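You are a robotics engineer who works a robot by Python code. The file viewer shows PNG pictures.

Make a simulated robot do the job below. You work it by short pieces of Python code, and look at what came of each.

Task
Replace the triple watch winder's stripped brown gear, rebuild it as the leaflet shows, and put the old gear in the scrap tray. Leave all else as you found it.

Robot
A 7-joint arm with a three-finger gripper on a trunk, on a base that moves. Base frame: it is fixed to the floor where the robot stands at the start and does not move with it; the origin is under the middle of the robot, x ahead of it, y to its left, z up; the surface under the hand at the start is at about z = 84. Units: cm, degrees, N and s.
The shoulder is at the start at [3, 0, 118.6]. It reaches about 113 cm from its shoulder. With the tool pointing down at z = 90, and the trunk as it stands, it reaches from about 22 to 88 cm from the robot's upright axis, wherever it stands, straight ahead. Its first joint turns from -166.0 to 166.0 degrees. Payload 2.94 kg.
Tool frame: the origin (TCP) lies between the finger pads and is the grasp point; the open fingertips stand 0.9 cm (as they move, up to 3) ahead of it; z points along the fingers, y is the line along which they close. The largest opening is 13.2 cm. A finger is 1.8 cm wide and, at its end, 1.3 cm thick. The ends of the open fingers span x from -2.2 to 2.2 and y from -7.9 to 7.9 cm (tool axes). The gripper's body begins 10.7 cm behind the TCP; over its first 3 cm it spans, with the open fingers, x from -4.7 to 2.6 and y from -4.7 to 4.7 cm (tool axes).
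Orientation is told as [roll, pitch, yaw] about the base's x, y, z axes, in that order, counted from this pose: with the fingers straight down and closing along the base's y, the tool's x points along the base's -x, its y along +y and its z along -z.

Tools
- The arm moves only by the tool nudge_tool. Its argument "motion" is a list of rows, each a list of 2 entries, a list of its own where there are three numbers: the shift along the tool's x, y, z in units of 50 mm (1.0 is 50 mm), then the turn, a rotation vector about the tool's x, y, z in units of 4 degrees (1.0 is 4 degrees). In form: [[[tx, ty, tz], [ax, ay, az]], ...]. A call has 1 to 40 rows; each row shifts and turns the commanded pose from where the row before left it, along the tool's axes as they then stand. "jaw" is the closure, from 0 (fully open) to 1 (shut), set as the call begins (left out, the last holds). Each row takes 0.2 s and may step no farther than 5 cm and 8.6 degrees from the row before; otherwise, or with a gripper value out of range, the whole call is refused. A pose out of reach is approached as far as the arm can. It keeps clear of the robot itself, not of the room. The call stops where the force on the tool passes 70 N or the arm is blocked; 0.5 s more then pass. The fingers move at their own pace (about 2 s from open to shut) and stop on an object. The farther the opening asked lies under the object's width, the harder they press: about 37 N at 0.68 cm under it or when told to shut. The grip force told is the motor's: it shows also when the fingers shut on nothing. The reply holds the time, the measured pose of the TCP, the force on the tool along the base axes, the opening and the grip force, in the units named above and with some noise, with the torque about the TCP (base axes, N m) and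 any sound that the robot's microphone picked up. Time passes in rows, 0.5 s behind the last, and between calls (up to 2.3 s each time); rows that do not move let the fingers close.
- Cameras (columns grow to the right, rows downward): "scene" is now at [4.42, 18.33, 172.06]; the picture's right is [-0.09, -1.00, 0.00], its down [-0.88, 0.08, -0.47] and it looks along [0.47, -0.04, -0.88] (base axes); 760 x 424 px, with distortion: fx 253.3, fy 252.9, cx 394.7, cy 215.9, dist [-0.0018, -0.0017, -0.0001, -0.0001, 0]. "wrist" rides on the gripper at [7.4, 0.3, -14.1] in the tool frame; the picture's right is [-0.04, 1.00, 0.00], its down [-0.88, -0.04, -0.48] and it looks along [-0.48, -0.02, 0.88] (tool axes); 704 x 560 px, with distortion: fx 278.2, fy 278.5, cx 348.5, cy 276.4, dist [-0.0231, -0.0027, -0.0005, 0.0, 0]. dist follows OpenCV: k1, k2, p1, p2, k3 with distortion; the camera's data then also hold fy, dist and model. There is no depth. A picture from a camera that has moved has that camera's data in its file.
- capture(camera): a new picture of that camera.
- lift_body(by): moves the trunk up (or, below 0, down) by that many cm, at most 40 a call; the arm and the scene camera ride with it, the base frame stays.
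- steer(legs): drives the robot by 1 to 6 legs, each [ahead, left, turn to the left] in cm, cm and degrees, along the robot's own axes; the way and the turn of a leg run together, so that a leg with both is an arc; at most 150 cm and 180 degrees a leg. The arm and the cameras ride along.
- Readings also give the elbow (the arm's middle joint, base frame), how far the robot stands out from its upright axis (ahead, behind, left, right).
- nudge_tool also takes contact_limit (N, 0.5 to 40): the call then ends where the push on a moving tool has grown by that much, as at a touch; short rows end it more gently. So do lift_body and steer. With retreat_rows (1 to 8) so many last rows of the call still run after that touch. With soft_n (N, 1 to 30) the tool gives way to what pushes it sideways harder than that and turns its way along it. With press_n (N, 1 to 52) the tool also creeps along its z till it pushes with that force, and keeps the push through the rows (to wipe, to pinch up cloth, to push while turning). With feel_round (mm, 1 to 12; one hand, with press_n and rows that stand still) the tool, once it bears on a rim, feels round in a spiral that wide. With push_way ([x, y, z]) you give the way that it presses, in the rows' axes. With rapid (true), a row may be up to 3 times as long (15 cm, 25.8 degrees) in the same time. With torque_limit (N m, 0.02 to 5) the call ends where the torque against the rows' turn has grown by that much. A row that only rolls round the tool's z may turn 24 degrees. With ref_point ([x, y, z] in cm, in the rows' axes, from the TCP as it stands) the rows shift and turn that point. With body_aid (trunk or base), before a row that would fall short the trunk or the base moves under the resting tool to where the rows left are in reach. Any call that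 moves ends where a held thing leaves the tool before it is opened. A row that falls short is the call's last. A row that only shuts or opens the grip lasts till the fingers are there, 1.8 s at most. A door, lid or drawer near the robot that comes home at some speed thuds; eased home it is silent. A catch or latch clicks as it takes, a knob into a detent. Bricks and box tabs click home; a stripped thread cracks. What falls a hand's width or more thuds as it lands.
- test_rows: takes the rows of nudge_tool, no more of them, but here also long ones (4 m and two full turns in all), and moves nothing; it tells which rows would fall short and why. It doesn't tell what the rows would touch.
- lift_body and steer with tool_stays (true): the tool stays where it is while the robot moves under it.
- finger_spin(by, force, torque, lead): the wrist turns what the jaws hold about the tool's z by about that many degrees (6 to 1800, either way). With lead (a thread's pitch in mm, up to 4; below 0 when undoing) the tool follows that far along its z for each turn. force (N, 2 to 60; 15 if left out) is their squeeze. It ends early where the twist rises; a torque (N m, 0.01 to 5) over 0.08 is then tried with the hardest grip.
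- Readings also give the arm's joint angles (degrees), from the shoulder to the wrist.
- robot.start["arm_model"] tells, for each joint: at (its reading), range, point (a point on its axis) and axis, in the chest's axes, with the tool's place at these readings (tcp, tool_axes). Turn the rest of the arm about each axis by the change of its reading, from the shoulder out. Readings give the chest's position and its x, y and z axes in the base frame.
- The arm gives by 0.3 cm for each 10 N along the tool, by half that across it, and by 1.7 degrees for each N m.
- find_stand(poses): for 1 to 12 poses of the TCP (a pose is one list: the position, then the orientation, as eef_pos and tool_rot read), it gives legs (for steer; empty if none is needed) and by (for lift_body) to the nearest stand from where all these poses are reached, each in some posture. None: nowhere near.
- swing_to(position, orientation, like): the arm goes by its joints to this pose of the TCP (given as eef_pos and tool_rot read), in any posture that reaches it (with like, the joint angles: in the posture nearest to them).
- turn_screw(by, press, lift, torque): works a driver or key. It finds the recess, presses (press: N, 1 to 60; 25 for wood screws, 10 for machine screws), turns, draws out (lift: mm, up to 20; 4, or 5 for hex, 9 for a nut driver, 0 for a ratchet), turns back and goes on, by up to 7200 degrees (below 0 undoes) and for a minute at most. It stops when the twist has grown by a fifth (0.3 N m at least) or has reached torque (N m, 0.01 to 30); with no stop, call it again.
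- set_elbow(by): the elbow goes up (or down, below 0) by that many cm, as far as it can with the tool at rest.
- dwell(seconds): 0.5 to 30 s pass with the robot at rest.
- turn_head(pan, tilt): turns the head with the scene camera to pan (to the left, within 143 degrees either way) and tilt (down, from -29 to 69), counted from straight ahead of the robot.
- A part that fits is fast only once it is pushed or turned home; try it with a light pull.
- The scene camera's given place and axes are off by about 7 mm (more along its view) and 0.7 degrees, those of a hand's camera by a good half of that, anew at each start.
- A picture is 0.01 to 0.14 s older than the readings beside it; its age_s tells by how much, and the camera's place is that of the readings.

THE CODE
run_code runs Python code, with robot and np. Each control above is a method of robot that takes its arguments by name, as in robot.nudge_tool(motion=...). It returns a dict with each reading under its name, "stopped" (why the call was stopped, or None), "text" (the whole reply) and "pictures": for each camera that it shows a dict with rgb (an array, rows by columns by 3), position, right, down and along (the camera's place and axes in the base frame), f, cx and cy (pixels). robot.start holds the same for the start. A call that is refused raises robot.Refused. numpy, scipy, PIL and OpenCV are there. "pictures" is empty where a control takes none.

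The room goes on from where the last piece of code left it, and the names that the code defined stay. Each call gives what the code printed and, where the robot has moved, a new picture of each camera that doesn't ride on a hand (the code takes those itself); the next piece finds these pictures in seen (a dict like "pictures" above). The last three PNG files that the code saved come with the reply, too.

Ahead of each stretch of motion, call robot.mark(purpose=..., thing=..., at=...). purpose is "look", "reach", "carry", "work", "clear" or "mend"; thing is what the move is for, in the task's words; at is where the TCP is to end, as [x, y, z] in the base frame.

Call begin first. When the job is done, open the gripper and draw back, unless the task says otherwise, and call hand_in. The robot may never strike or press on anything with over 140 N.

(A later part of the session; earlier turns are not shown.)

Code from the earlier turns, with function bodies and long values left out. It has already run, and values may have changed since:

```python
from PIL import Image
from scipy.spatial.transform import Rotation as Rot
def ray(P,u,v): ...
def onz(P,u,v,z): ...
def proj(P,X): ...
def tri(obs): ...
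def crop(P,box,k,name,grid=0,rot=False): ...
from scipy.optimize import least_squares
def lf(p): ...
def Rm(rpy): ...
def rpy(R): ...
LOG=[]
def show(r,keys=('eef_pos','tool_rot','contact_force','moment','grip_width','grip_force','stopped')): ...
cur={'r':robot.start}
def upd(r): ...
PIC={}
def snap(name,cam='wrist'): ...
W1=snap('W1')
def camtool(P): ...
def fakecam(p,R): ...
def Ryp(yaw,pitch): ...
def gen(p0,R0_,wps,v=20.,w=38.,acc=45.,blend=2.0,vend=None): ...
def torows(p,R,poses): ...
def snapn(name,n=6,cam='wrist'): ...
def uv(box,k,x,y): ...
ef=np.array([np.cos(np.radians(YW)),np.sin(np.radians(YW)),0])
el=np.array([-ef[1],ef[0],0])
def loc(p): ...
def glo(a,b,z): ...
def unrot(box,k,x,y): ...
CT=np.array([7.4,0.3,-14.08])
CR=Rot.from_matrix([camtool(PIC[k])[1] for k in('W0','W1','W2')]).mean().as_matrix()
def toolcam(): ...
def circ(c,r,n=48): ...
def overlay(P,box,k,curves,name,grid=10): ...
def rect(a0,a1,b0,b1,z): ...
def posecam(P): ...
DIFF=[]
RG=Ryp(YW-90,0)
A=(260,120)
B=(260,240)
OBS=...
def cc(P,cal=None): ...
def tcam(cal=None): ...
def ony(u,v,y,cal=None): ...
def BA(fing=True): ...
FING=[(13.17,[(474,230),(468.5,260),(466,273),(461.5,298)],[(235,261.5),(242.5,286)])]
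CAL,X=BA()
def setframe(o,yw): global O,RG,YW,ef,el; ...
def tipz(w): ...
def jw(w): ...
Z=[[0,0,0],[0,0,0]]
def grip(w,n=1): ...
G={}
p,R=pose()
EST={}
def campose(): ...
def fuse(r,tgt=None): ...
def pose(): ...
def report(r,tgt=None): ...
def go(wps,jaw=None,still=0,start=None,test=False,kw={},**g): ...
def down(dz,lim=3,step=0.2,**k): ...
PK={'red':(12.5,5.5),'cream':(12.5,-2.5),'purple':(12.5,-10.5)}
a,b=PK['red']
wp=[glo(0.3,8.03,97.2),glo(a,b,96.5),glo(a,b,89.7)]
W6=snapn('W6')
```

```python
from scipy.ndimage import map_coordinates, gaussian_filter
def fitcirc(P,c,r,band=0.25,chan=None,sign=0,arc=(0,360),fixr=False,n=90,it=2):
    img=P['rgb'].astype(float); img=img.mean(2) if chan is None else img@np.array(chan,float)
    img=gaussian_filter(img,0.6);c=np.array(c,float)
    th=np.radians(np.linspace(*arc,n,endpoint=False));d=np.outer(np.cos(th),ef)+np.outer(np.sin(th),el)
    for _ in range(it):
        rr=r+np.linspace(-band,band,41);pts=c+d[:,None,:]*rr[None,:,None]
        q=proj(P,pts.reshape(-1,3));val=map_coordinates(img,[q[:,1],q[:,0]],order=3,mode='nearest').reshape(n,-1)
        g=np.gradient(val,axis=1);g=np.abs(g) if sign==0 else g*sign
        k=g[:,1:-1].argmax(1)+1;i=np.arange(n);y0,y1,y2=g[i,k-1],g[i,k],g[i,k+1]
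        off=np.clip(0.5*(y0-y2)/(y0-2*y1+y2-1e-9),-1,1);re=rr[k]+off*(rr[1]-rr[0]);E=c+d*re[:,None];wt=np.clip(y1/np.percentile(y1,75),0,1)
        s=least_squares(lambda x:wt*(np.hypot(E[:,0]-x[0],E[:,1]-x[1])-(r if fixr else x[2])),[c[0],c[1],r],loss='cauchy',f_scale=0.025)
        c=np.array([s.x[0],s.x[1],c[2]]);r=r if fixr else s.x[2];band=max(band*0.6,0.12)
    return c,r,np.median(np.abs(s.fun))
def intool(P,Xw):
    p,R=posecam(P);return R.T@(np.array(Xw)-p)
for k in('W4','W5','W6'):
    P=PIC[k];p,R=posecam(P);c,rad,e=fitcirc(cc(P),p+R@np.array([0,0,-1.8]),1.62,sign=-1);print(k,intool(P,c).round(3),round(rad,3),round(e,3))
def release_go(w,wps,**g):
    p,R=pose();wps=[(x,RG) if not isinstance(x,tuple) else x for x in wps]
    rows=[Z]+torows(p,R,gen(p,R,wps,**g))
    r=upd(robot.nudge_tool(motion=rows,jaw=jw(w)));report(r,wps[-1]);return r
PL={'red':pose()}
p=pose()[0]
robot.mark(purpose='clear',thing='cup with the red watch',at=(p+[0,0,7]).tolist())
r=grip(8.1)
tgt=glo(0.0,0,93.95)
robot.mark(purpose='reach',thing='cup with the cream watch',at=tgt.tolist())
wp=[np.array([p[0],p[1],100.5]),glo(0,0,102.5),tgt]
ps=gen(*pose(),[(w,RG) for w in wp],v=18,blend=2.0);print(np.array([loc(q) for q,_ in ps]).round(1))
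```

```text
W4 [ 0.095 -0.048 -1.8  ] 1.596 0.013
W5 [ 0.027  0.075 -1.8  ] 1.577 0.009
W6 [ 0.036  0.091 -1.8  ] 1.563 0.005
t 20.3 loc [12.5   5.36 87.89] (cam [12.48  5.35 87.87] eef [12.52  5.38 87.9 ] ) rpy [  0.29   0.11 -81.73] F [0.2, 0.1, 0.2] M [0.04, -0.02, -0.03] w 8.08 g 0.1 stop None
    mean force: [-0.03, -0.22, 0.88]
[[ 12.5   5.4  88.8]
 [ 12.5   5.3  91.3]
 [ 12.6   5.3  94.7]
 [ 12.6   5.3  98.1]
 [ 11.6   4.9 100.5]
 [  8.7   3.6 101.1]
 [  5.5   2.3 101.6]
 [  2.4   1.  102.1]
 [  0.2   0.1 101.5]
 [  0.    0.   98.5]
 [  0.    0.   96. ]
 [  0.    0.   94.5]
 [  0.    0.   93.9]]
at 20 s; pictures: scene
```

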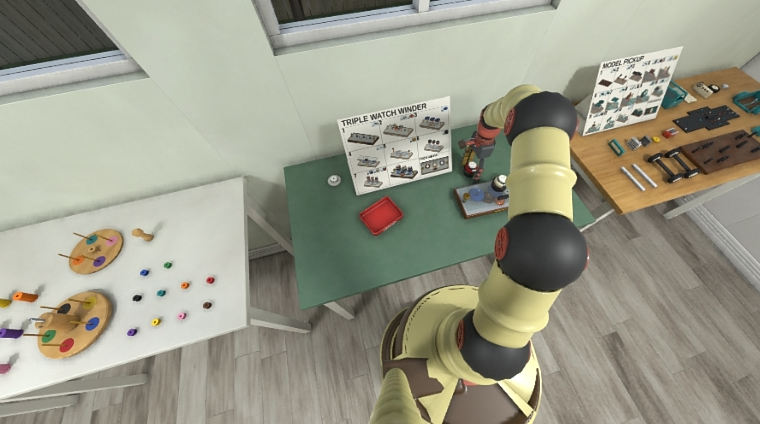

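```python
r=go(wp,v=18,blend=2.0)
def dial(name):
    P=snapn(name,3);p,R=posecam(P);c,rad,e=fitcirc(cc(P),p+R@np.array([0,0,-1.8]),1.6,band=0.3,sign=-1,it=3);t=intool(P,c);print(name,'dial in tool',t.round(3),round(rad,3),round(e,3));return t
t=dial('W7')
crop(PIC['W7'],(200,60,500,400),4,'a.png',10)
```

```text
t 23.4 loc [ 0.33 -0.22 94.05] (cam [ 0.35 -0.23 94.04] eef [ 0.3  -0.21 94.07] ) rpy [ -0.36  -0.2  -82.21] F [0.0, 0.7, 0.6] M [-0.01, -0.01, 0.0] w 8.08 g 0.1 stop None
W7 dial in tool [ 0.234 -0.38  -1.799] 1.556 0.009
at 23 s; pictures: scene, a.png
```

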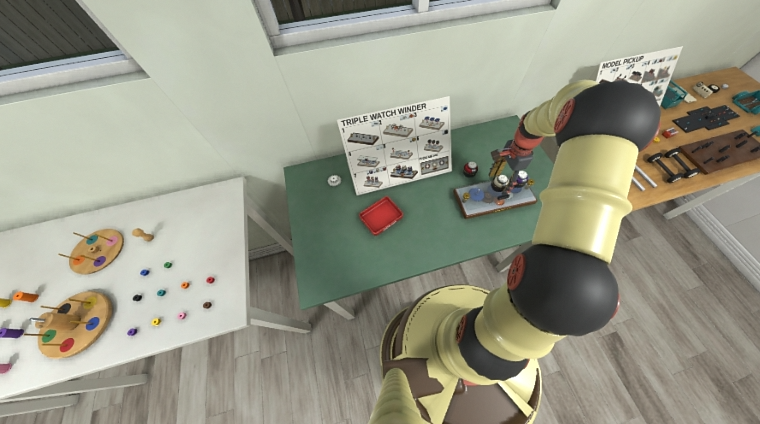

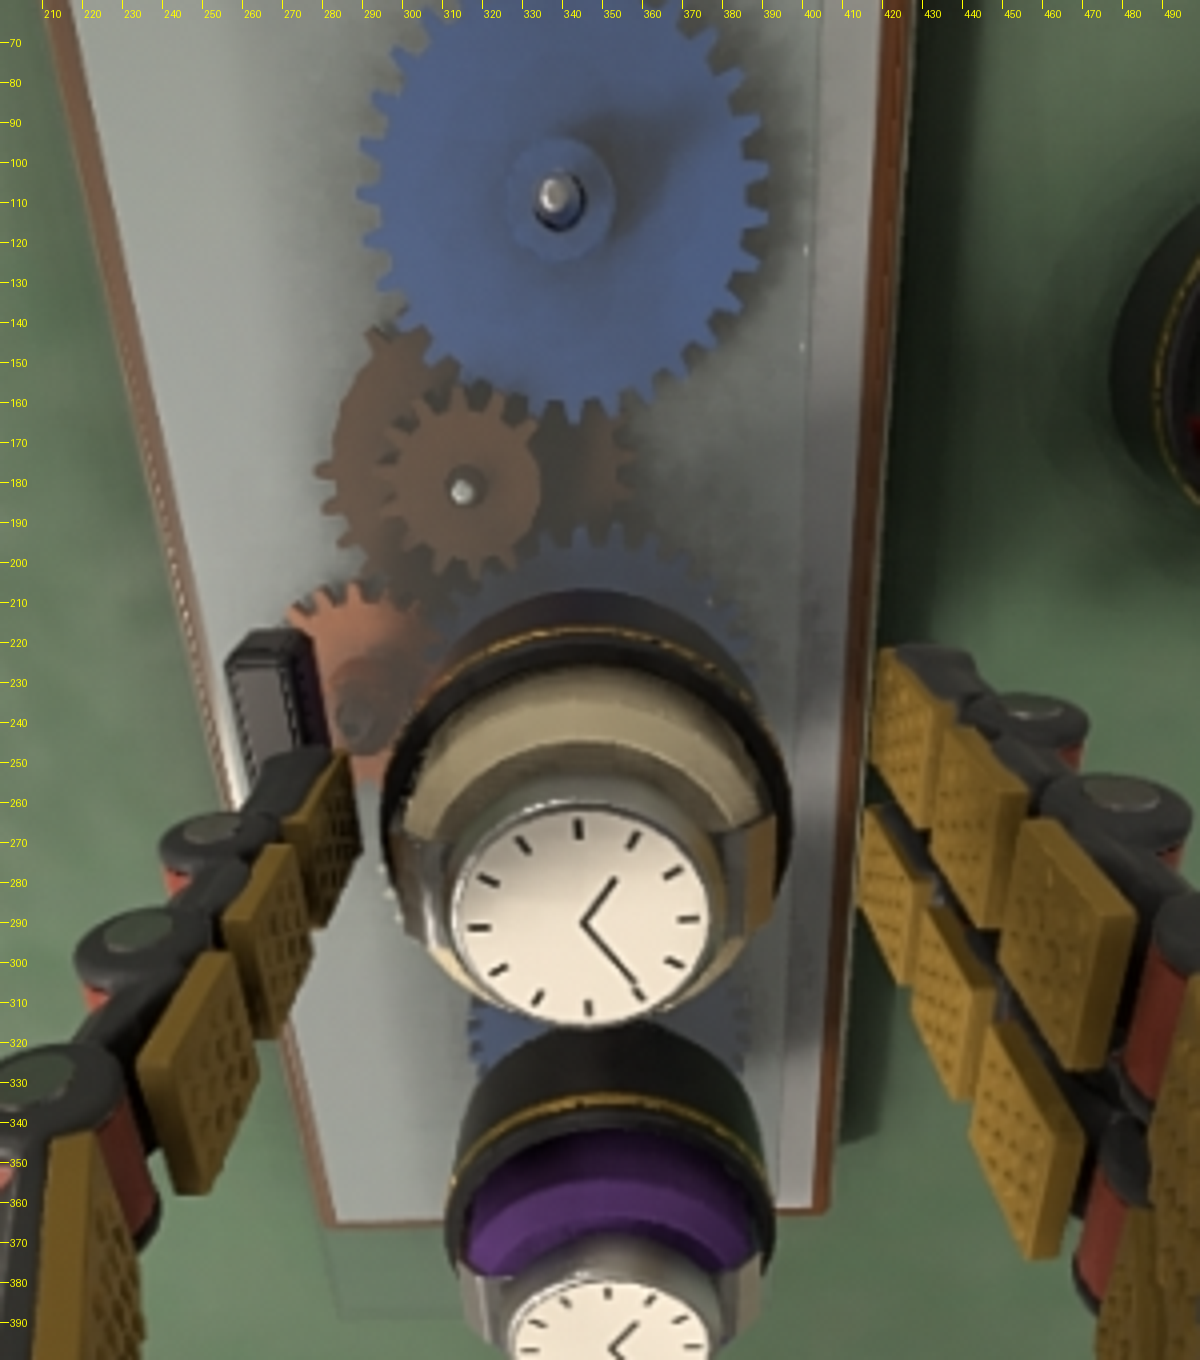

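```python
t=dial('W8');p,R=campose();print(loc(p).round(2),rpy(R).round(2))
print(LOG[-1])
```

```text
W8 dial in tool [ 0.234 -0.38  -1.799] 1.556 0.009
[ 0.35 -0.23 94.04] [ -0.33  -0.2  -82.22]
clock: 23.4
eef_pos: [62.33, -10.68, 94.07]
tool_rot: [-0.4, -0.2, -82.2]
contact_force: [0.0, 0.7, 0.6]
moment: [-0.01, -0.01, 0.0]
grip_width: 8.08
grip_force: 0.1
joint angles: [26.5, 15.4, 44.3, 75.8, -0.5, 44.5, 56.2]
elbow: [33.52, 3.75, 147.92]
joints allow a turn about the tool's z of: [110.0, -220.0]
trunk travel left (down, up): [-25.0, 29.0]
robot x, y, heading: [5.52, 15.64, -0.0]
stands out: [63.1, 28.9, 27.0, 32.5]
chest position: [6.36, 15.77, 118.37]
chest axes: [[1.0, 0.002, -0.0048], [-0.002, 1.0, 0.0012], [0.0048, -0.0011, 1.0]]
head pan, tilt: [-5.4, 61.7]
at 23 s; pictures: none, as the robot has not moved
```

```python
CMD={'p':glo(0.09,0.08,93.9),'R':RG.copy()};RES=[]
def nudge(rows,**k):
    p,R=CMD['p'].copy(),CMD['R'].copy()
    r=upd(robot.nudge_tool(motion=rows,**k))
    for t_,a_ in rows:
        p=p+R@(np.array(t_)*5);R=R@Rot.from_rotvec(np.radians(np.array(a_)*4)).as_matrix()
    report(r)
    if r['stopped'] is not None or 'press_n' in k or 'soft_n' in k: p,R=pose()
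    CMD['p'],CMD['R']=p,R
    e=loc(EST['p'])-loc(p);er=np.degrees(Rot.from_matrix(EST['R']@R.T).as_rotvec());RES.append((e,er));print('      meas-cmd',e.round(2),er.round(2))
    return r
def go(wps,jaw=None,still=0,start=None,test=False,kw={},pre=0,**g):
    p,R=(CMD['p'],CMD['R']) if start is None else start
    wps=[(w,RG) if not isinstance(w,tuple) else w for w in wps]
    rows=[Z]*pre+torows(p,R,gen(p,R,wps,**g))+[Z]*still
    if test: print(len(rows),robot.test_rows(motion=rows)['text']);return
    k=dict(kw)
    if jaw is not None: k['jaw']=float(jaw)
    return nudge(rows,**k)
def down(dz,lim=3,step=0.2,**k):
    R=CMD['R'];n=int(np.ceil(abs(dz)/step));v=R.T@np.array([0,0,-dz/n])/5
    return nudge([[v.tolist(),[0,0,0]]]*n,contact_limit=lim,**k)
def grip(w,shift=None,rot=None,n=1):
    rows=[Z]*n
    if shift is not None: rows=[[(np.array(shift,float)/5).tolist(),(np.array(rot if rot is not None else [0,0,0],float)/4).tolist()]]+rows
    return nudge(rows,jaw=jw(w))
def roterr(f=1.0): return f*np.degrees(Rot.from_matrix(EST['R'].T@RG).as_rotvec())
robot.mark(purpose='reach',thing='cup with the cream watch',at=glo(0,0,93.95).tolist())
r=grip(5.1,[t[0]-0.04,t[1]-0.05,0.05],roterr(0.7))
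G['cream']=pose();print(dial('W9'))
robot.mark(purpose='work',thing='cup with the cream watch',at=glo(0,0,96.5).tolist())
r=down(-2.5,lim=18,step=0.5)
print(dial('W10'))
crop(PIC['W10'],(200,60,500,400),3,'a.png',10)
```

```text
t 24.5 loc [-0.16  0.16 94.01] (cam [-0.18  0.14 93.97] eef [-0.15  0.17 94.05] ) rpy [  0.15  -0.19 -81.52] F [5.1, 0.8, 0.6] M [-0.01, 0.13, 0.04] w 5.81 g 23.2 stop None
      meas-cmd [ 0.17 -0.12  0.16] [-0.33  0.05 -0.  ]
W9 dial in tool [-0.063  0.077 -1.8  ] 1.545 0.007
[-0.06308181  0.07740626 -1.79953129]
t 26.1 loc [-0.31  0.28 96.4 ] (cam [-0.32  0.34 96.36] eef [-0.29  0.21 96.44] ) rpy [  0.08  -0.11 -81.52] F [0.1, 0.4, -1.6] M [-0.01, 0.0, 0.02] w 5.81 g 31.6 stop None
    heard: pop
      meas-cmd [0.03 0.   0.05] [-0.27  0.13 -0.01]
W10 dial in tool [-0.061  0.074 -1.8  ] 1.545 0.007
[-0.0612035   0.0737004  -1.79966305]
at 26 s; pictures: scene, a.png
```

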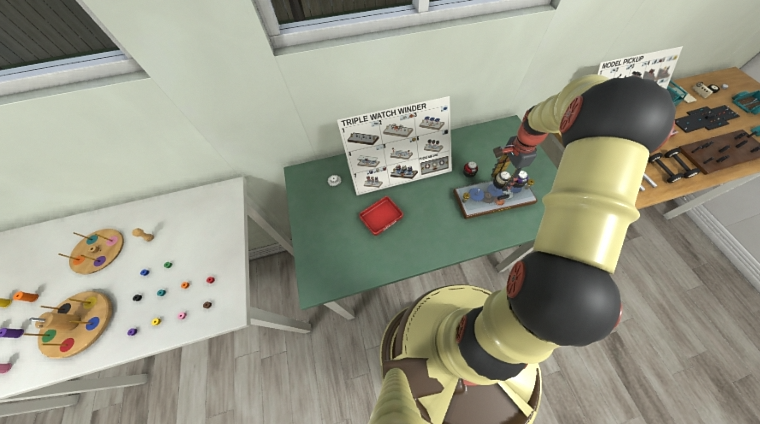

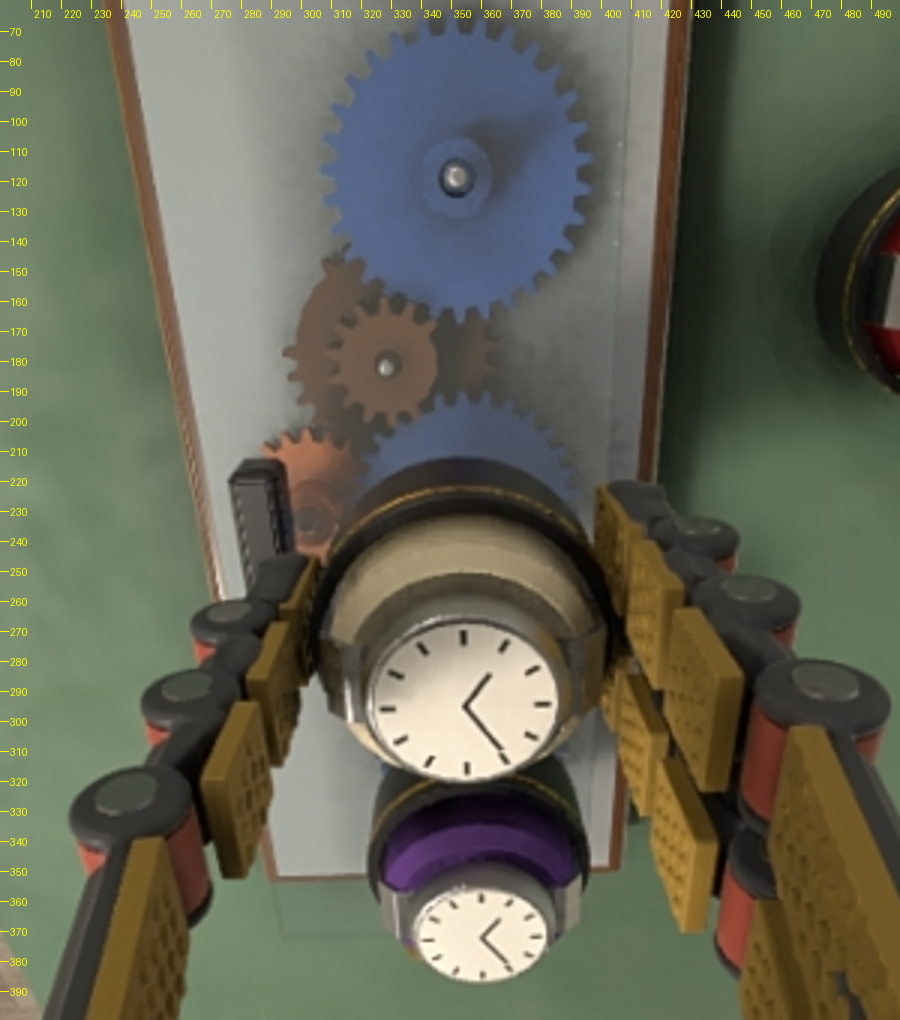

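```python
def fixcmd(dp=(0,0,0),dr=(0,0,0)):
    CMD['p']=CMD['p']+dp[0]*ef+dp[1]*el+np.array([0,0,dp[2]]);CMD['R']=Rot.from_rotvec(np.radians(dr)).as_matrix()@CMD['R']
fixcmd((0.02,0,0.03),(-0.25,0.1,0))
a,b=PK['cream']
robot.mark(purpose='carry',thing='cup with the cream watch',at=glo(a,b,88.1).tolist())
go([glo(0.3,0,97.2),glo(a,b,96.5),glo(a,b,88.8)],v=16)
r=down(0.9,step=0.15)
PL['cream']=pose();dial('W11')
```

```text
t 28.4 loc [12.64 -2.54 88.89] (cam [12.58 -2.47 88.93] eef [12.7  -2.6  88.85] ) rpy [ -0.07   0.11 -82.17] F [0.0, -0.1, -0.9] M [0.01, 0.0, -0.02] w 5.81 g 31.4 stop None
      meas-cmd [ 0.14 -0.04  0.09] [ 0.1   0.09 -0.37]
t 30.4 loc [12.44 -2.6  88.34] (cam [12.36 -2.52 88.35] eef [12.52 -2.67 88.33] ) rpy [ -0.07   0.03 -82.15] F [-1.0, 0.4, 0.0] M [-0.08, -0.05, -0.03] w 5.81 g 31.8 stop stopped in row 6: the force on the tool changed by as much as was asked; the commanded pose now lies on the row's line, as far along as the tool got
    stopped in row 6: the force on the tool changed by as much as was asked; the commanded pose now lies on the row's line, as far along as the tool got
      meas-cmd [0. 0. 0.] [0. 0. 0.]
W11 dial in tool [-0.051  0.081 -1.8  ] 1.537 0.007
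at 30 s; pictures: scene
```

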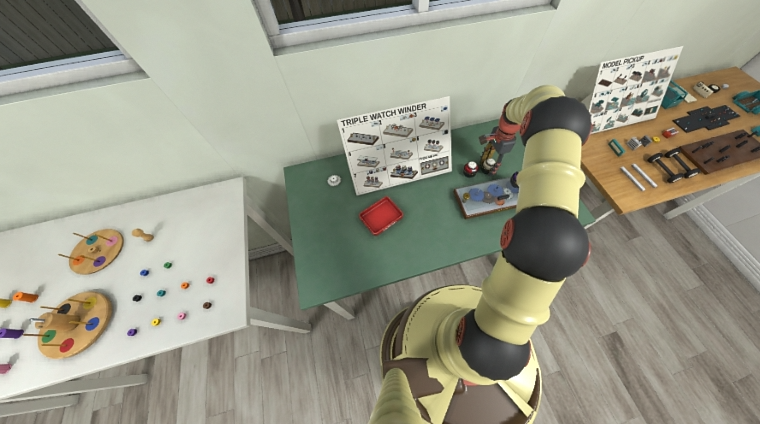

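```python
import re
CMD['p']=glo(12.5,-2.5,88.3);CMD['R']=RG.copy();fixcmd(dr=(0,0.05,-0.15))
def nudge(rows,**k):
    p,R=CMD['p'].copy(),CMD['R'].copy()
    r=upd(robot.nudge_tool(motion=rows,**k));tr=[(p,R)]
    for t_,a_ in rows:
        p=p+R@(np.array(t_)*5);R=R@Rot.from_rotvec(np.radians(np.array(a_)*4)).as_matrix();tr.append((p,R))
    report(r)
    if r['stopped'] is not None:
        best=None
        for (p0_,R0_),(p1_,R1_) in zip(tr[:-1],tr[1:]):
            d=p1_-p0_;s=np.clip((EST['p']-p0_)@d/max(d@d,1e-9),0,1);q=p0_+s*d;e=np.linalg.norm(q-EST['p'])
            if best is None or e<best[0]: best=(e,q,R1_)
        p,R=best[1:]
    if 'press_n' in k or 'soft_n' in k: p=EST['p'].copy()
    CMD['p'],CMD['R']=p,R
    e=loc(EST['p'])-loc(p);er=np.degrees(Rot.from_matrix(EST['R']@R.T).as_rotvec());RES.append((e,er));print('      meas-cmd',e.round(2),er.round(2))
    return r
def report(r,tgt=None):
    fuse(r,tgt);p,R=pose()
    print('t',r['clock'],'loc',loc(p).round(2),'rpy',rpy(R).round(2),'F',r['contact_force'],'M',r['moment'],'w',r['grip_width'],'g',r['grip_force'])
    known=('clock','eef_pos','tool_rot','contact_force','moment','grip_width','grip_force','joint angles','elbow','joints allow','trunk travel','robot x','stands out','chest','head pan')
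    for l in r['text'].split('\n'):
        if not l.startswith(known): print('   ',l[:230])
def here(z): p=CMD['p'];return np.array([p[0],p[1],z])
robot.mark(purpose='clear',thing='cup with the cream watch',at=here(95).tolist())
r=grip(8.0)
tgt=glo(0.0,-8.03,93.95)
robot.mark(purpose='reach',thing='cup with the purple watch',at=tgt.tolist())
r=go([here(100.5),glo(0,-8.03,102.3),tgt],v=18,acc=35,still=1)
t=dial('W12')
crop(PIC['W12'],(200,0,500,400),3,'a.png',10)
```

```text
t 31.6 loc [12.3  -2.55 88.3 ] rpy [ -0.09   0.07 -82.13] F [-0.1, -0.3, 0.5] M [0.0, -0.03, 0.02] w 7.98 g 0.1
    mean force: [-0.07, -0.14, 0.41]
      meas-cmd [-0.2  -0.05  0.  ] [ 0.06  0.05 -0.18]
t 34.8 loc [-0.03 -7.82 93.95] rpy [ -0.11   0.08 -82.18] F [-0.3, -0.3, 0.5] M [-0.02, 0.0, 0.0] w 7.98 g 0.0
      meas-cmd [-0.03  0.21  0.  ] [ 0.06  0.12 -0.38]
W12 dial in tool [-0.064 -0.03  -1.8  ] 1.565 0.008
at 35 s; pictures: scene, a.png
```

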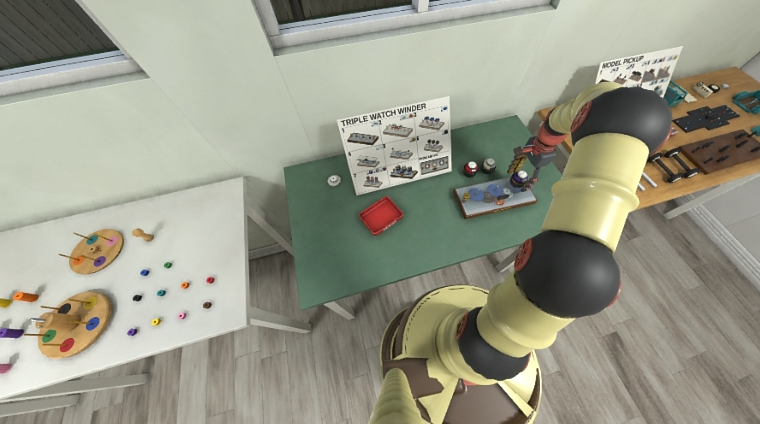

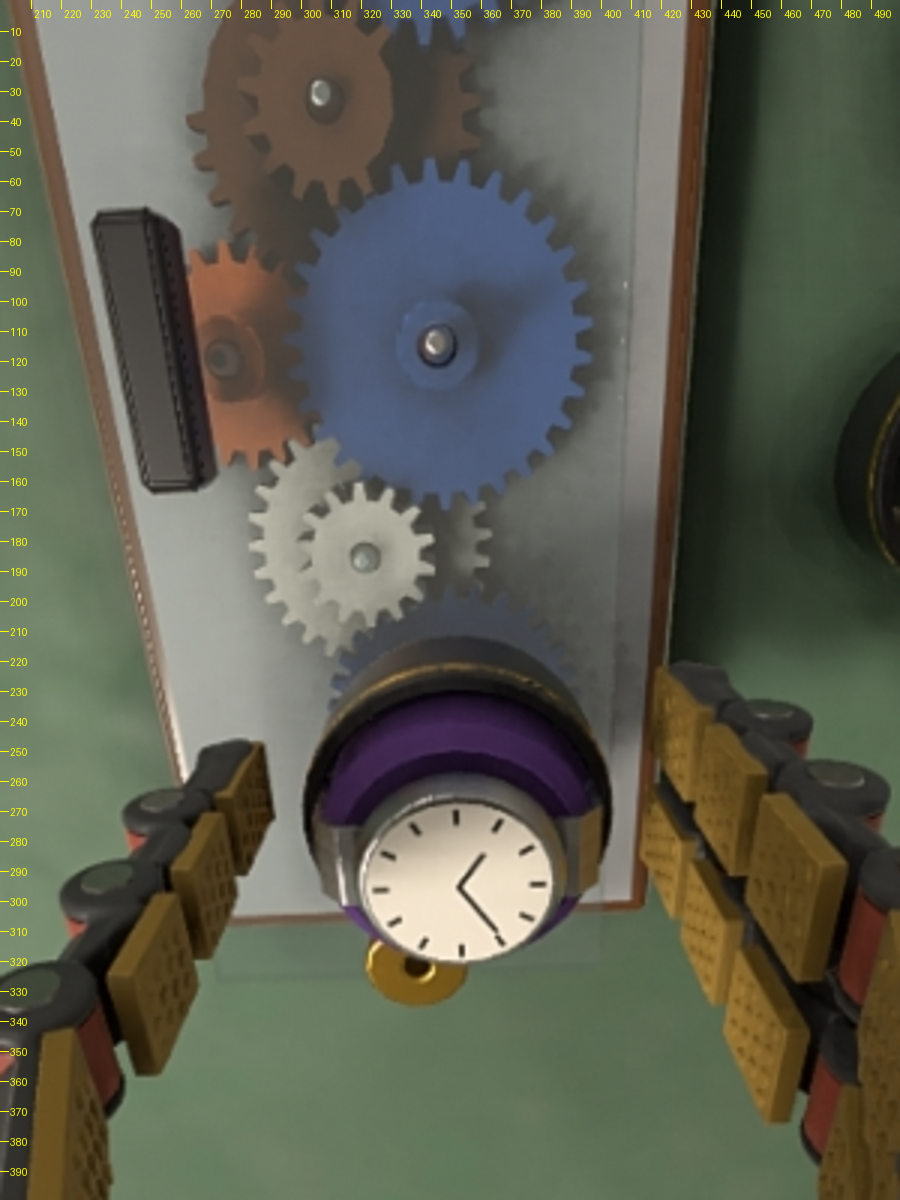

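```python
fixcmd(dr=(0.05,0.08,-0.3))
r=grip(5.1,[0,-0.08,0],[0,0,-0.3])
G['purple']=pose();dial('W13')
robot.mark(purpose='work',thing='cup with the purple watch',at=glo(0,-8.03,96.5).tolist())
r=down(-2.5,lim=18,step=0.5)
t=dial('W14')
assert r['stopped'] is None and abs(r['grip_width']-5.8)<0.15 and abs(t[0])<0.3
a,b=PK['purple']
robot.mark(purpose='carry',thing='cup with the purple watch',at=glo(a,b,88.2).tolist())
go([glo(0.3,-8.03,97.2),glo(a,b,96.5),glo(a,b,88.8)],v=16)
r=down(0.9,step=0.15)
PL['purple']=pose();dial('W15')
Image.fromarray(PIC['W15']['rgb']).resize((1408,1120),Image.BICUBIC).save('a.png')
```

```text
t 35.8 loc [ 0.01 -8.06 93.87] rpy [ -0.28   0.13 -81.66] F [-0.7, -0.2, 0.6] M [-0.03, -0.02, 0.0] w 5.76 g 22.2
      meas-cmd [ 0.09 -0.03 -0.08] [0.03 0.22 0.14]
W13 dial in tool [-0.014  0.041 -1.8  ] 1.566 0.005
t 37.3 loc [-0.02 -8.04 96.59] rpy [ -0.3    0.13 -81.67] F [-0.4, 0.1, -2.1] M [-0.01, -0.02, -0.02] w 5.76 g 27.8
    heard: pop
      meas-cmd [ 0.06 -0.01  0.14] [0.04 0.24 0.13]
W14 dial in tool [-0.012  0.041 -1.8  ] 1.566 0.004
t 39.5 loc [ 12.61 -10.49  88.85] rpy [  0.04   0.14 -81.61] F [-0.1, 0.3, -2.1] M [-0.04, -0.02, -0.03] w 5.76 g 27.7
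      meas-cmd [0.11 0.01 0.05] [ 0.14 -0.02  0.19]
t 41.5 loc [ 12.63 -10.49  88.11] rpy [ -0.15   0.12 -81.68] F [-0.7, -0.1, 0.9] M [-0.04, 0.09, 0.03] w 5.76 g 28.4
    stopped in row 6: the force on the tool changed by as much as was asked; the commanded pose now lies on the row's line, as far along as the tool got
      meas-cmd [0.13 0.01 0.  ] [0.1  0.17 0.12]
W15 dial in tool [-0.011  0.044 -1.8  ] 1.564 0.004
at 41 s; pictures: scene, a.png
```

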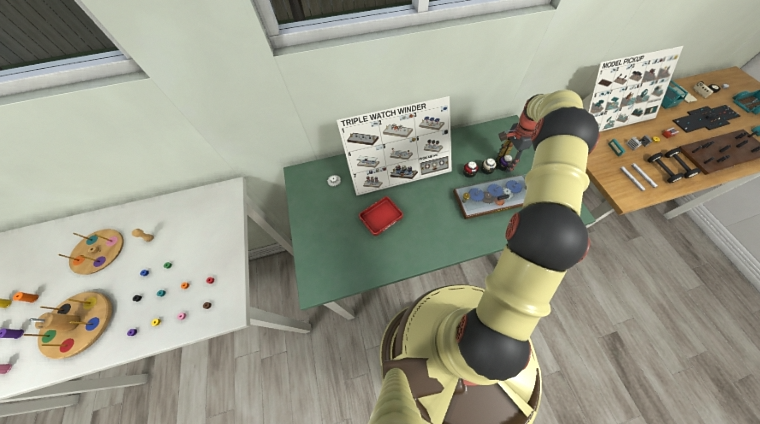

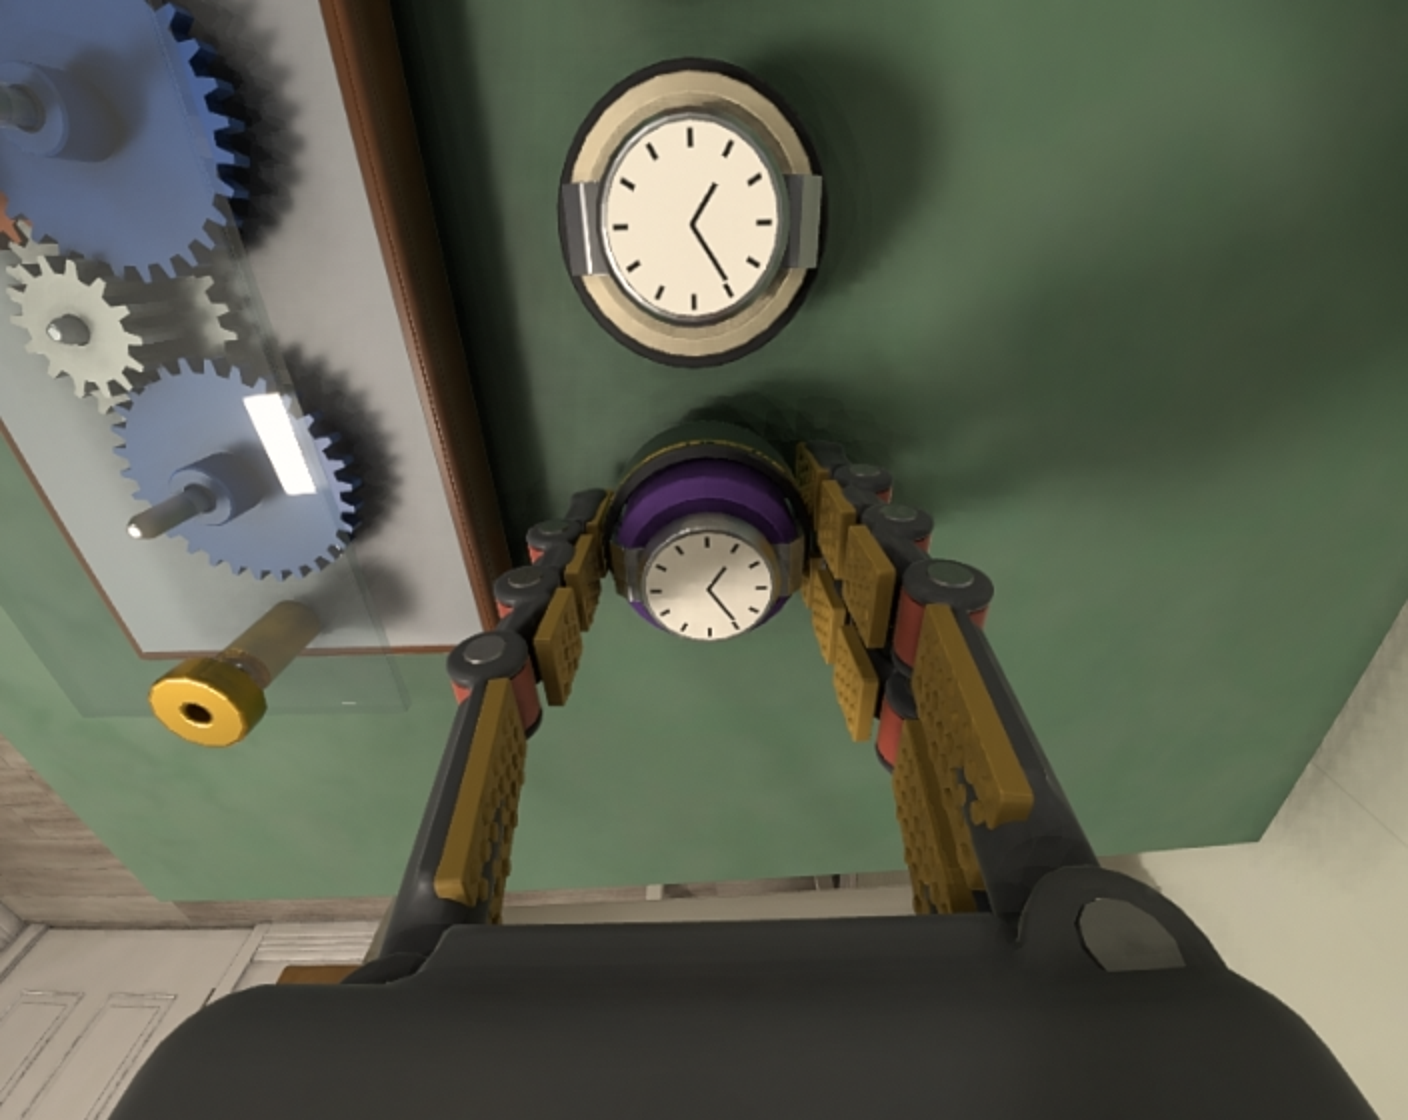

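```python
cv=[circ(glo(-1.24,-13.46,90.85),1.3),circ(glo(-1.24,-13.46,89.9),1.3),circ(glo(-1.24,-13.46,86.62),.7),circ(glo(-1.24,-13.46,89.1),.7),circ(glo(0,-8.03,88.0),3.3),circ(glo(0,-8.03,89.0),.8),[glo(0,-8.03,91)],rect(-7.46,4.94,-14.63,14.63,86.62),rect(-6.5,3.6,-15,15,89.3)]
overlay(cc('W15'),(0,160,260,390),6,cv,'a.png')
cv=[circ(glo(-1.24,13.46,90.85),1.3),circ(glo(-1.24,13.46,89.9),1.3),circ(glo(-1.24,13.46,86.62),.7),circ(glo(-1.24,13.46,89.1),.7),circ(glo(0,8.03,88.0),3.3),circ(glo(0,8.03,89.0),.8),[glo(0,8.03,91)],rect(-7.46,4.94,-14.63,14.63,86.62),rect(-6.5,3.6,-15,15,89.3)]
overlay(cc('W6'),(0,60,240,400),4,cv,'b.png')
```

```text
at 41 s; pictures: a.png, b.png
```

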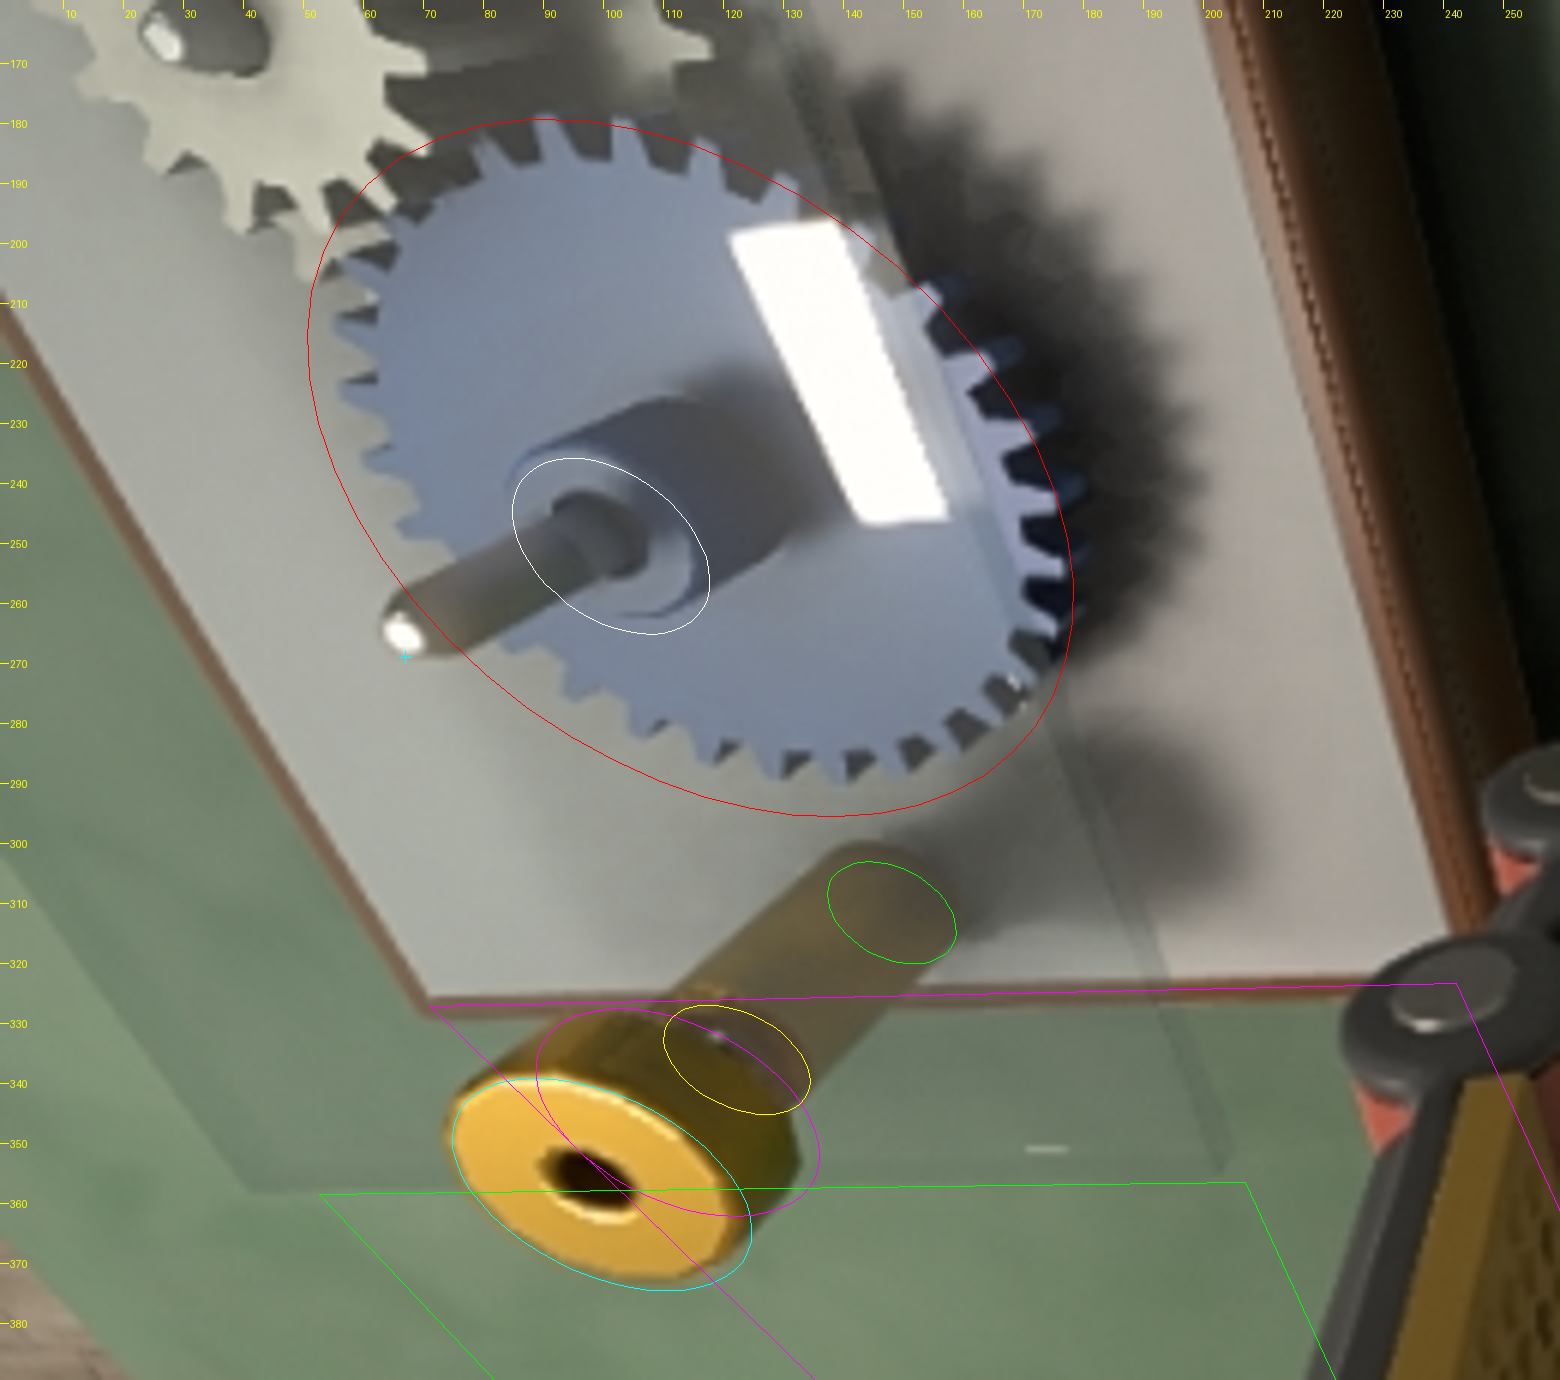

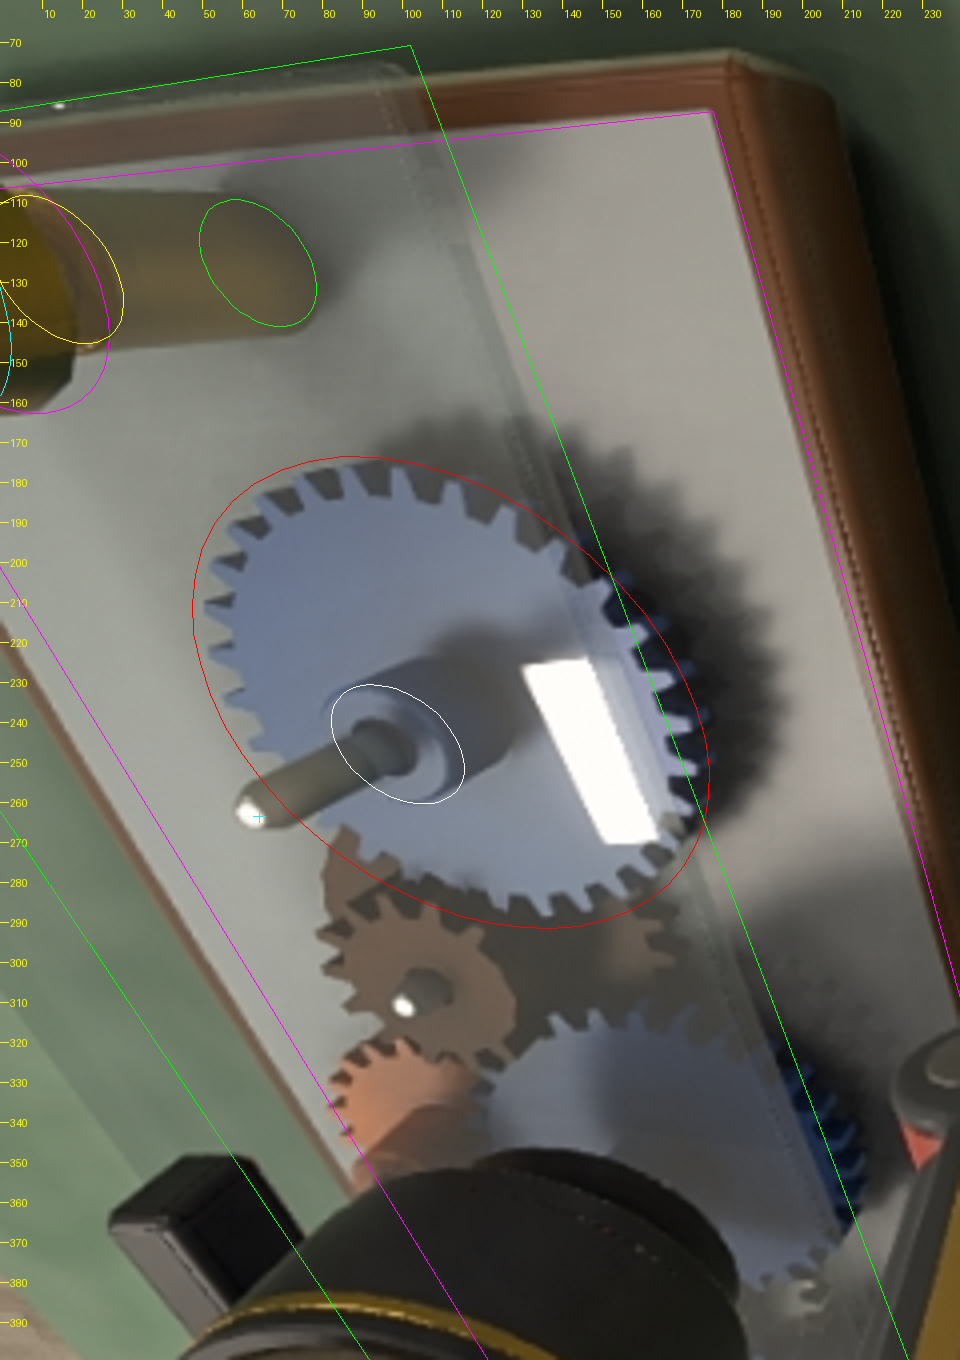

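```python
def add(view,box,k,**pts):
    for n,q in pts.items():
        OBS.setdefault(n,[]);OBS[n]=[o for o in OBS[n] if o[0]!=view]+[(view,uv(box,k,*q))]
add('W15',(0,160),6,pinP=(403,634),white=(163,42),FR=(428,997),nutR=(590,1182),cFR=(243,1190),cBR=(1222,1175))
add('W6',(0,60),4,BL=(712,112),pinR=(251,813),brown=(404,1005))
add('W7',(200,60),4,pinR=(553,193),brown=(462,492),FR=(336,1221),BR=(813,1207))
add('W10',(200,60),3,pinR=(457,176),brown=(386,368),FR=(277,877),BR=(611,868),cFR=(283,938))
add('W12',(200,0),3,brown=(319,92),pinC=(437,342),white=(365,556),BR=(631,901),cFR=(217,978),cBR=(598,975),purple=(460,887))
add('W4',(230,150),5,nutL=(490,77),red=(618,713),cream=(637,1244))
add('W5',(230,130),4,nutL=(403,127),FL=(88,52),BL=(737,22),cream=(511,963))
add('W3',B,8,cFR=(393,1052))
def vpose(P):
    p,R=posecam(P);return (p+P['tcp'])/2,Rot.from_matrix([R,Rm(P['rot'])]).mean().as_matrix()
def camat(p,R,cal=None):
    cal=CAL if cal is None else cal
    Q=dict(W1);Q['position']=p+R@(CT+cal[:3]);Q['right'],Q['down'],Q['along']=(R@Rot.from_rotvec(np.radians(cal[3:])).as_matrix()@CR).T;return Q
VP={}
def BA2(cal_sd=0.35):
    names=[n for n in OBS if len(OBS[n])>1];views=sorted({k for n in names for k,_ in OBS[n]});vp={k:vpose(PIC[k]) for k in views}
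    x0=np.concatenate([CAL,np.zeros(6*len(views))]+[tri([(cc(k),*q) for k,q in OBS[n]])[0] for n in names]);o=6+6*len(views)
    byv={k:[(i,q) for i,n in enumerate(names) for kk,q in OBS[n] if kk==k] for k in views}
    def f(x):
        cal=x[:6];res=[cal/cal_sd];Xs=x[o:].reshape(-1,3)
        for j,k in enumerate(views):
            d=x[6+6*j:12+6*j];res.append(d/np.array([.06]*3+[.06]*3))
            Q=camat(vp[k][0]+d[:3],Rot.from_rotvec(np.radians(d[3:])).as_matrix()@vp[k][1],cal)
            res.append(((proj(Q,Xs[[i for i,_ in byv[k]]])-np.array([q for _,q in byv[k]]))/0.35).ravel())
        for w,Rr,Ll in FING:
            a=np.array([ony(*q,w/2,cal) for q in Rr]);b=np.array([ony(*q,-w/2,cal) for q in Ll])
            res.append(np.array([a[:,0].mean()/.06,b[:,0].mean()/.08,(a[:,2].mean()-b[:,2].mean())/.12]))
        return np.concatenate(res)
    r=least_squares(f,x0,loss='soft_l1',f_scale=1.5);cov=np.linalg.inv(r.jac.T@r.jac)
    print('cal',r.x[:6].round(3),'sd',np.sqrt(np.diag(cov))[:6].round(3),'rms',np.sqrt(np.mean(r.fun**2)).round(3),'max',np.abs(r.fun).max().round(2))
    for j,k in enumerate(views):
        d=r.x[6+6*j:12+6*j];VP[k]=(vp[k][0]+d[:3],Rot.from_rotvec(np.radians(d[3:])).as_matrix()@vp[k][1]);print(k,d.round(2))
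    return r.x[:6],{n:r.x[o+3*i:o+3+3*i] for i,n in enumerate(names)}
FING.append((8.16,[uv(A,8,1283,825),uv(A,8,1263,1040),uv(B,8,1256,178),uv(B,8,1238,372)],[uv(B,8,208,62),uv(B,8,240,265)]))
CAL2,X2=BA2()
for n in X2: print(n,loc(X2[n]).round(2))
```

```text
cal [ 0.009 -0.238  0.343 -0.042 -0.356 -0.246] sd [0.044 0.038 0.13  0.111 0.104 0.112] rms 0.71 max 4.37
W0 [-0.   -0.    0.01 -0.   -0.02 -0.01]
W1 [-0.02  0.02 -0.01  0.01  0.02  0.01]
W10 [-0.08 -0.02 -0.   -0.    0.02  0.  ]
W12 [ 0.01 -0.12 -0.04 -0.01  0.02  0.08]
W15 [ 0.03  0.03  0.04 -0.03 -0.   -0.05]
W2 [ 0.02 -0.01 -0.   -0.   -0.01  0.01]
W3 [ 0.04  0.01 -0.08  0.01 -0.03 -0.03]
W4 [ 0.01  0.    0.04 -0.    0.    0.02]
W5 [ 0.05 -0.    0.04  0.01 -0.   -0.01]
W6 [-0.02  0.02  0.01  0.    0.   -0.  ]
W7 [-0.05  0.03 -0.03  0.01  0.    0.  ]
red [-0.06  8.03 96.04]
cream [-0.03  0.04 96.02]
purple [-0.03 -7.95 96.05]
nutR [ -1.22 -13.4   91.13]
nutL [-1.28 13.41 91.  ]
FR [ -7.44 -14.61  86.8 ]
FL [-7.48 14.57 86.75]
BL [ 4.91 14.59 86.73]
BR [  4.95 -14.52  86.9 ]
brown [-1.95  3.98 89.  ]
white [-1.94 -3.94 88.92]
lTL [18.03 26.14 90.95]
lBL [15.25 26.   86.29]
lTR [18.71 13.98 91.06]
lBR [16.01 13.85 86.37]
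lC [15.28 12.27 84.66]
cFR [ -6.77 -14.64  89.85]
cBR [  3.52 -14.9   89.64]
pinR [-0.12  8.   91.1 ]
at 41 s; pictures: none, as the robot has not moved
```

```python
CAL=np.array([0.02,-0.235,0.42,-0.03,-0.37,-0.22])
def cc(P,cal=None):
    if isinstance(P,str): P=PIC[P]
    Q=camat(*vpose(P),cal);Q['rgb']=P['rgb'];return Q
def intool(P,Xw):
    p,R=vpose(P);return R.T@(np.array(Xw)-p)
def dial(name,snap_=True):
    P=snapn(name,3) if snap_ else PIC[name];p,R=vpose(P);c,rad,e=fitcirc(cc(P),p+R@np.array([0,0,-2.0]),1.55,band=0.35,sign=-1,it=3);t=intool(P,c);print(name,'dial in tool',t.round(3),round(rad,3),round(e,3));return t
for k in('W5','W10','W14'): dial(k,False)
for w,Rr,Ll in FING: print(w,np.array([ony(*q,w/2) for q in Rr]).round(2).tolist(),np.array([ony(*q,-w/2) for q in Ll]).round(2).tolist())
fixcmd((0.06,0,0.03),(0.08,0.12,0.12))
robot.mark(purpose='clear',thing='cup with the purple watch',at=here(95).tolist())
r=grip(7.8)
tgt=glo(-1.23,-13.42,96.5)
robot.mark(purpose='reach',thing='right brass cap',at=glo(-1.23,-13.42,93).tolist())
r=go([here(96.8),glo(2,-13,97.5),tgt],v=18,acc=35)
P=snapn('W16',4)
c,rad,e=fitcirc(cc(P),glo(-1.23,-13.42,91.0),1.27,band=.35,chan=(1,0,-1),sign=-1,arc=(170,370),it=3);print(loc(c).round(2),rad,e,intool(P,c).round(2))
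overlay(cc(P),(230,60,480,330),5,[circ(c,rad),circ(glo(0,-8.0,88.1),3.2),rect(-7.46,4.94,-14.58,14.6,86.75),rect(-6.7,3.55,-14.8,14.8,89.8)],'a.png')
```

```text
W5 dial in tool [ 0.036  0.07  -2.   ] 1.565 0.009
W10 dial in tool [-0.051  0.068 -2.   ] 1.533 0.007
W14 dial in tool [-0.001  0.036 -2.   ] 1.553 0.004
13.17 [[2.2, 6.58, 0.5], [0.42, 6.58, 0.5], [-0.42, 6.58, 0.52], [-2.14, 6.58, 0.5]] [[0.9, -6.58, 0.43], [-0.79, -6.59, 0.57]]
8.16 [[2.14, 4.08, 2.22], [0.4, 4.08, 2.27], [-0.42, 4.08, 2.23], [-2.24, 4.08, 2.27]] [[0.89, -4.08, 2.25], [-0.88, -4.08, 2.23]]
t 42.3 loc [ 12.46 -10.52  88.01] rpy [ -0.23   0.2  -81.68] F [0.7, 0.4, -0.5] M [0.02, 0.0, -0.02] w 7.84 g 0.1
    mean force: [0.14, -0.11, 0.53]
      meas-cmd [-0.1  -0.02 -0.13] [ 0.09  0.14 -0.  ]
t 44.6 loc [ -1.45 -13.37  96.51] rpy [  0.02   0.08 -81.55] F [0.0, -0.2, -0.8] M [0.03, -0.03, 0.03] w 7.84 g 0.1
      meas-cmd [-0.22  0.05  0.01] [ 0.08 -0.01  0.25]
[ -1.29 -13.43  91.  ] 1.2695357913037624 0.0044438538950299766 [-0.07  0.16  5.51]
at 45 s; pictures: scene, a.png
```

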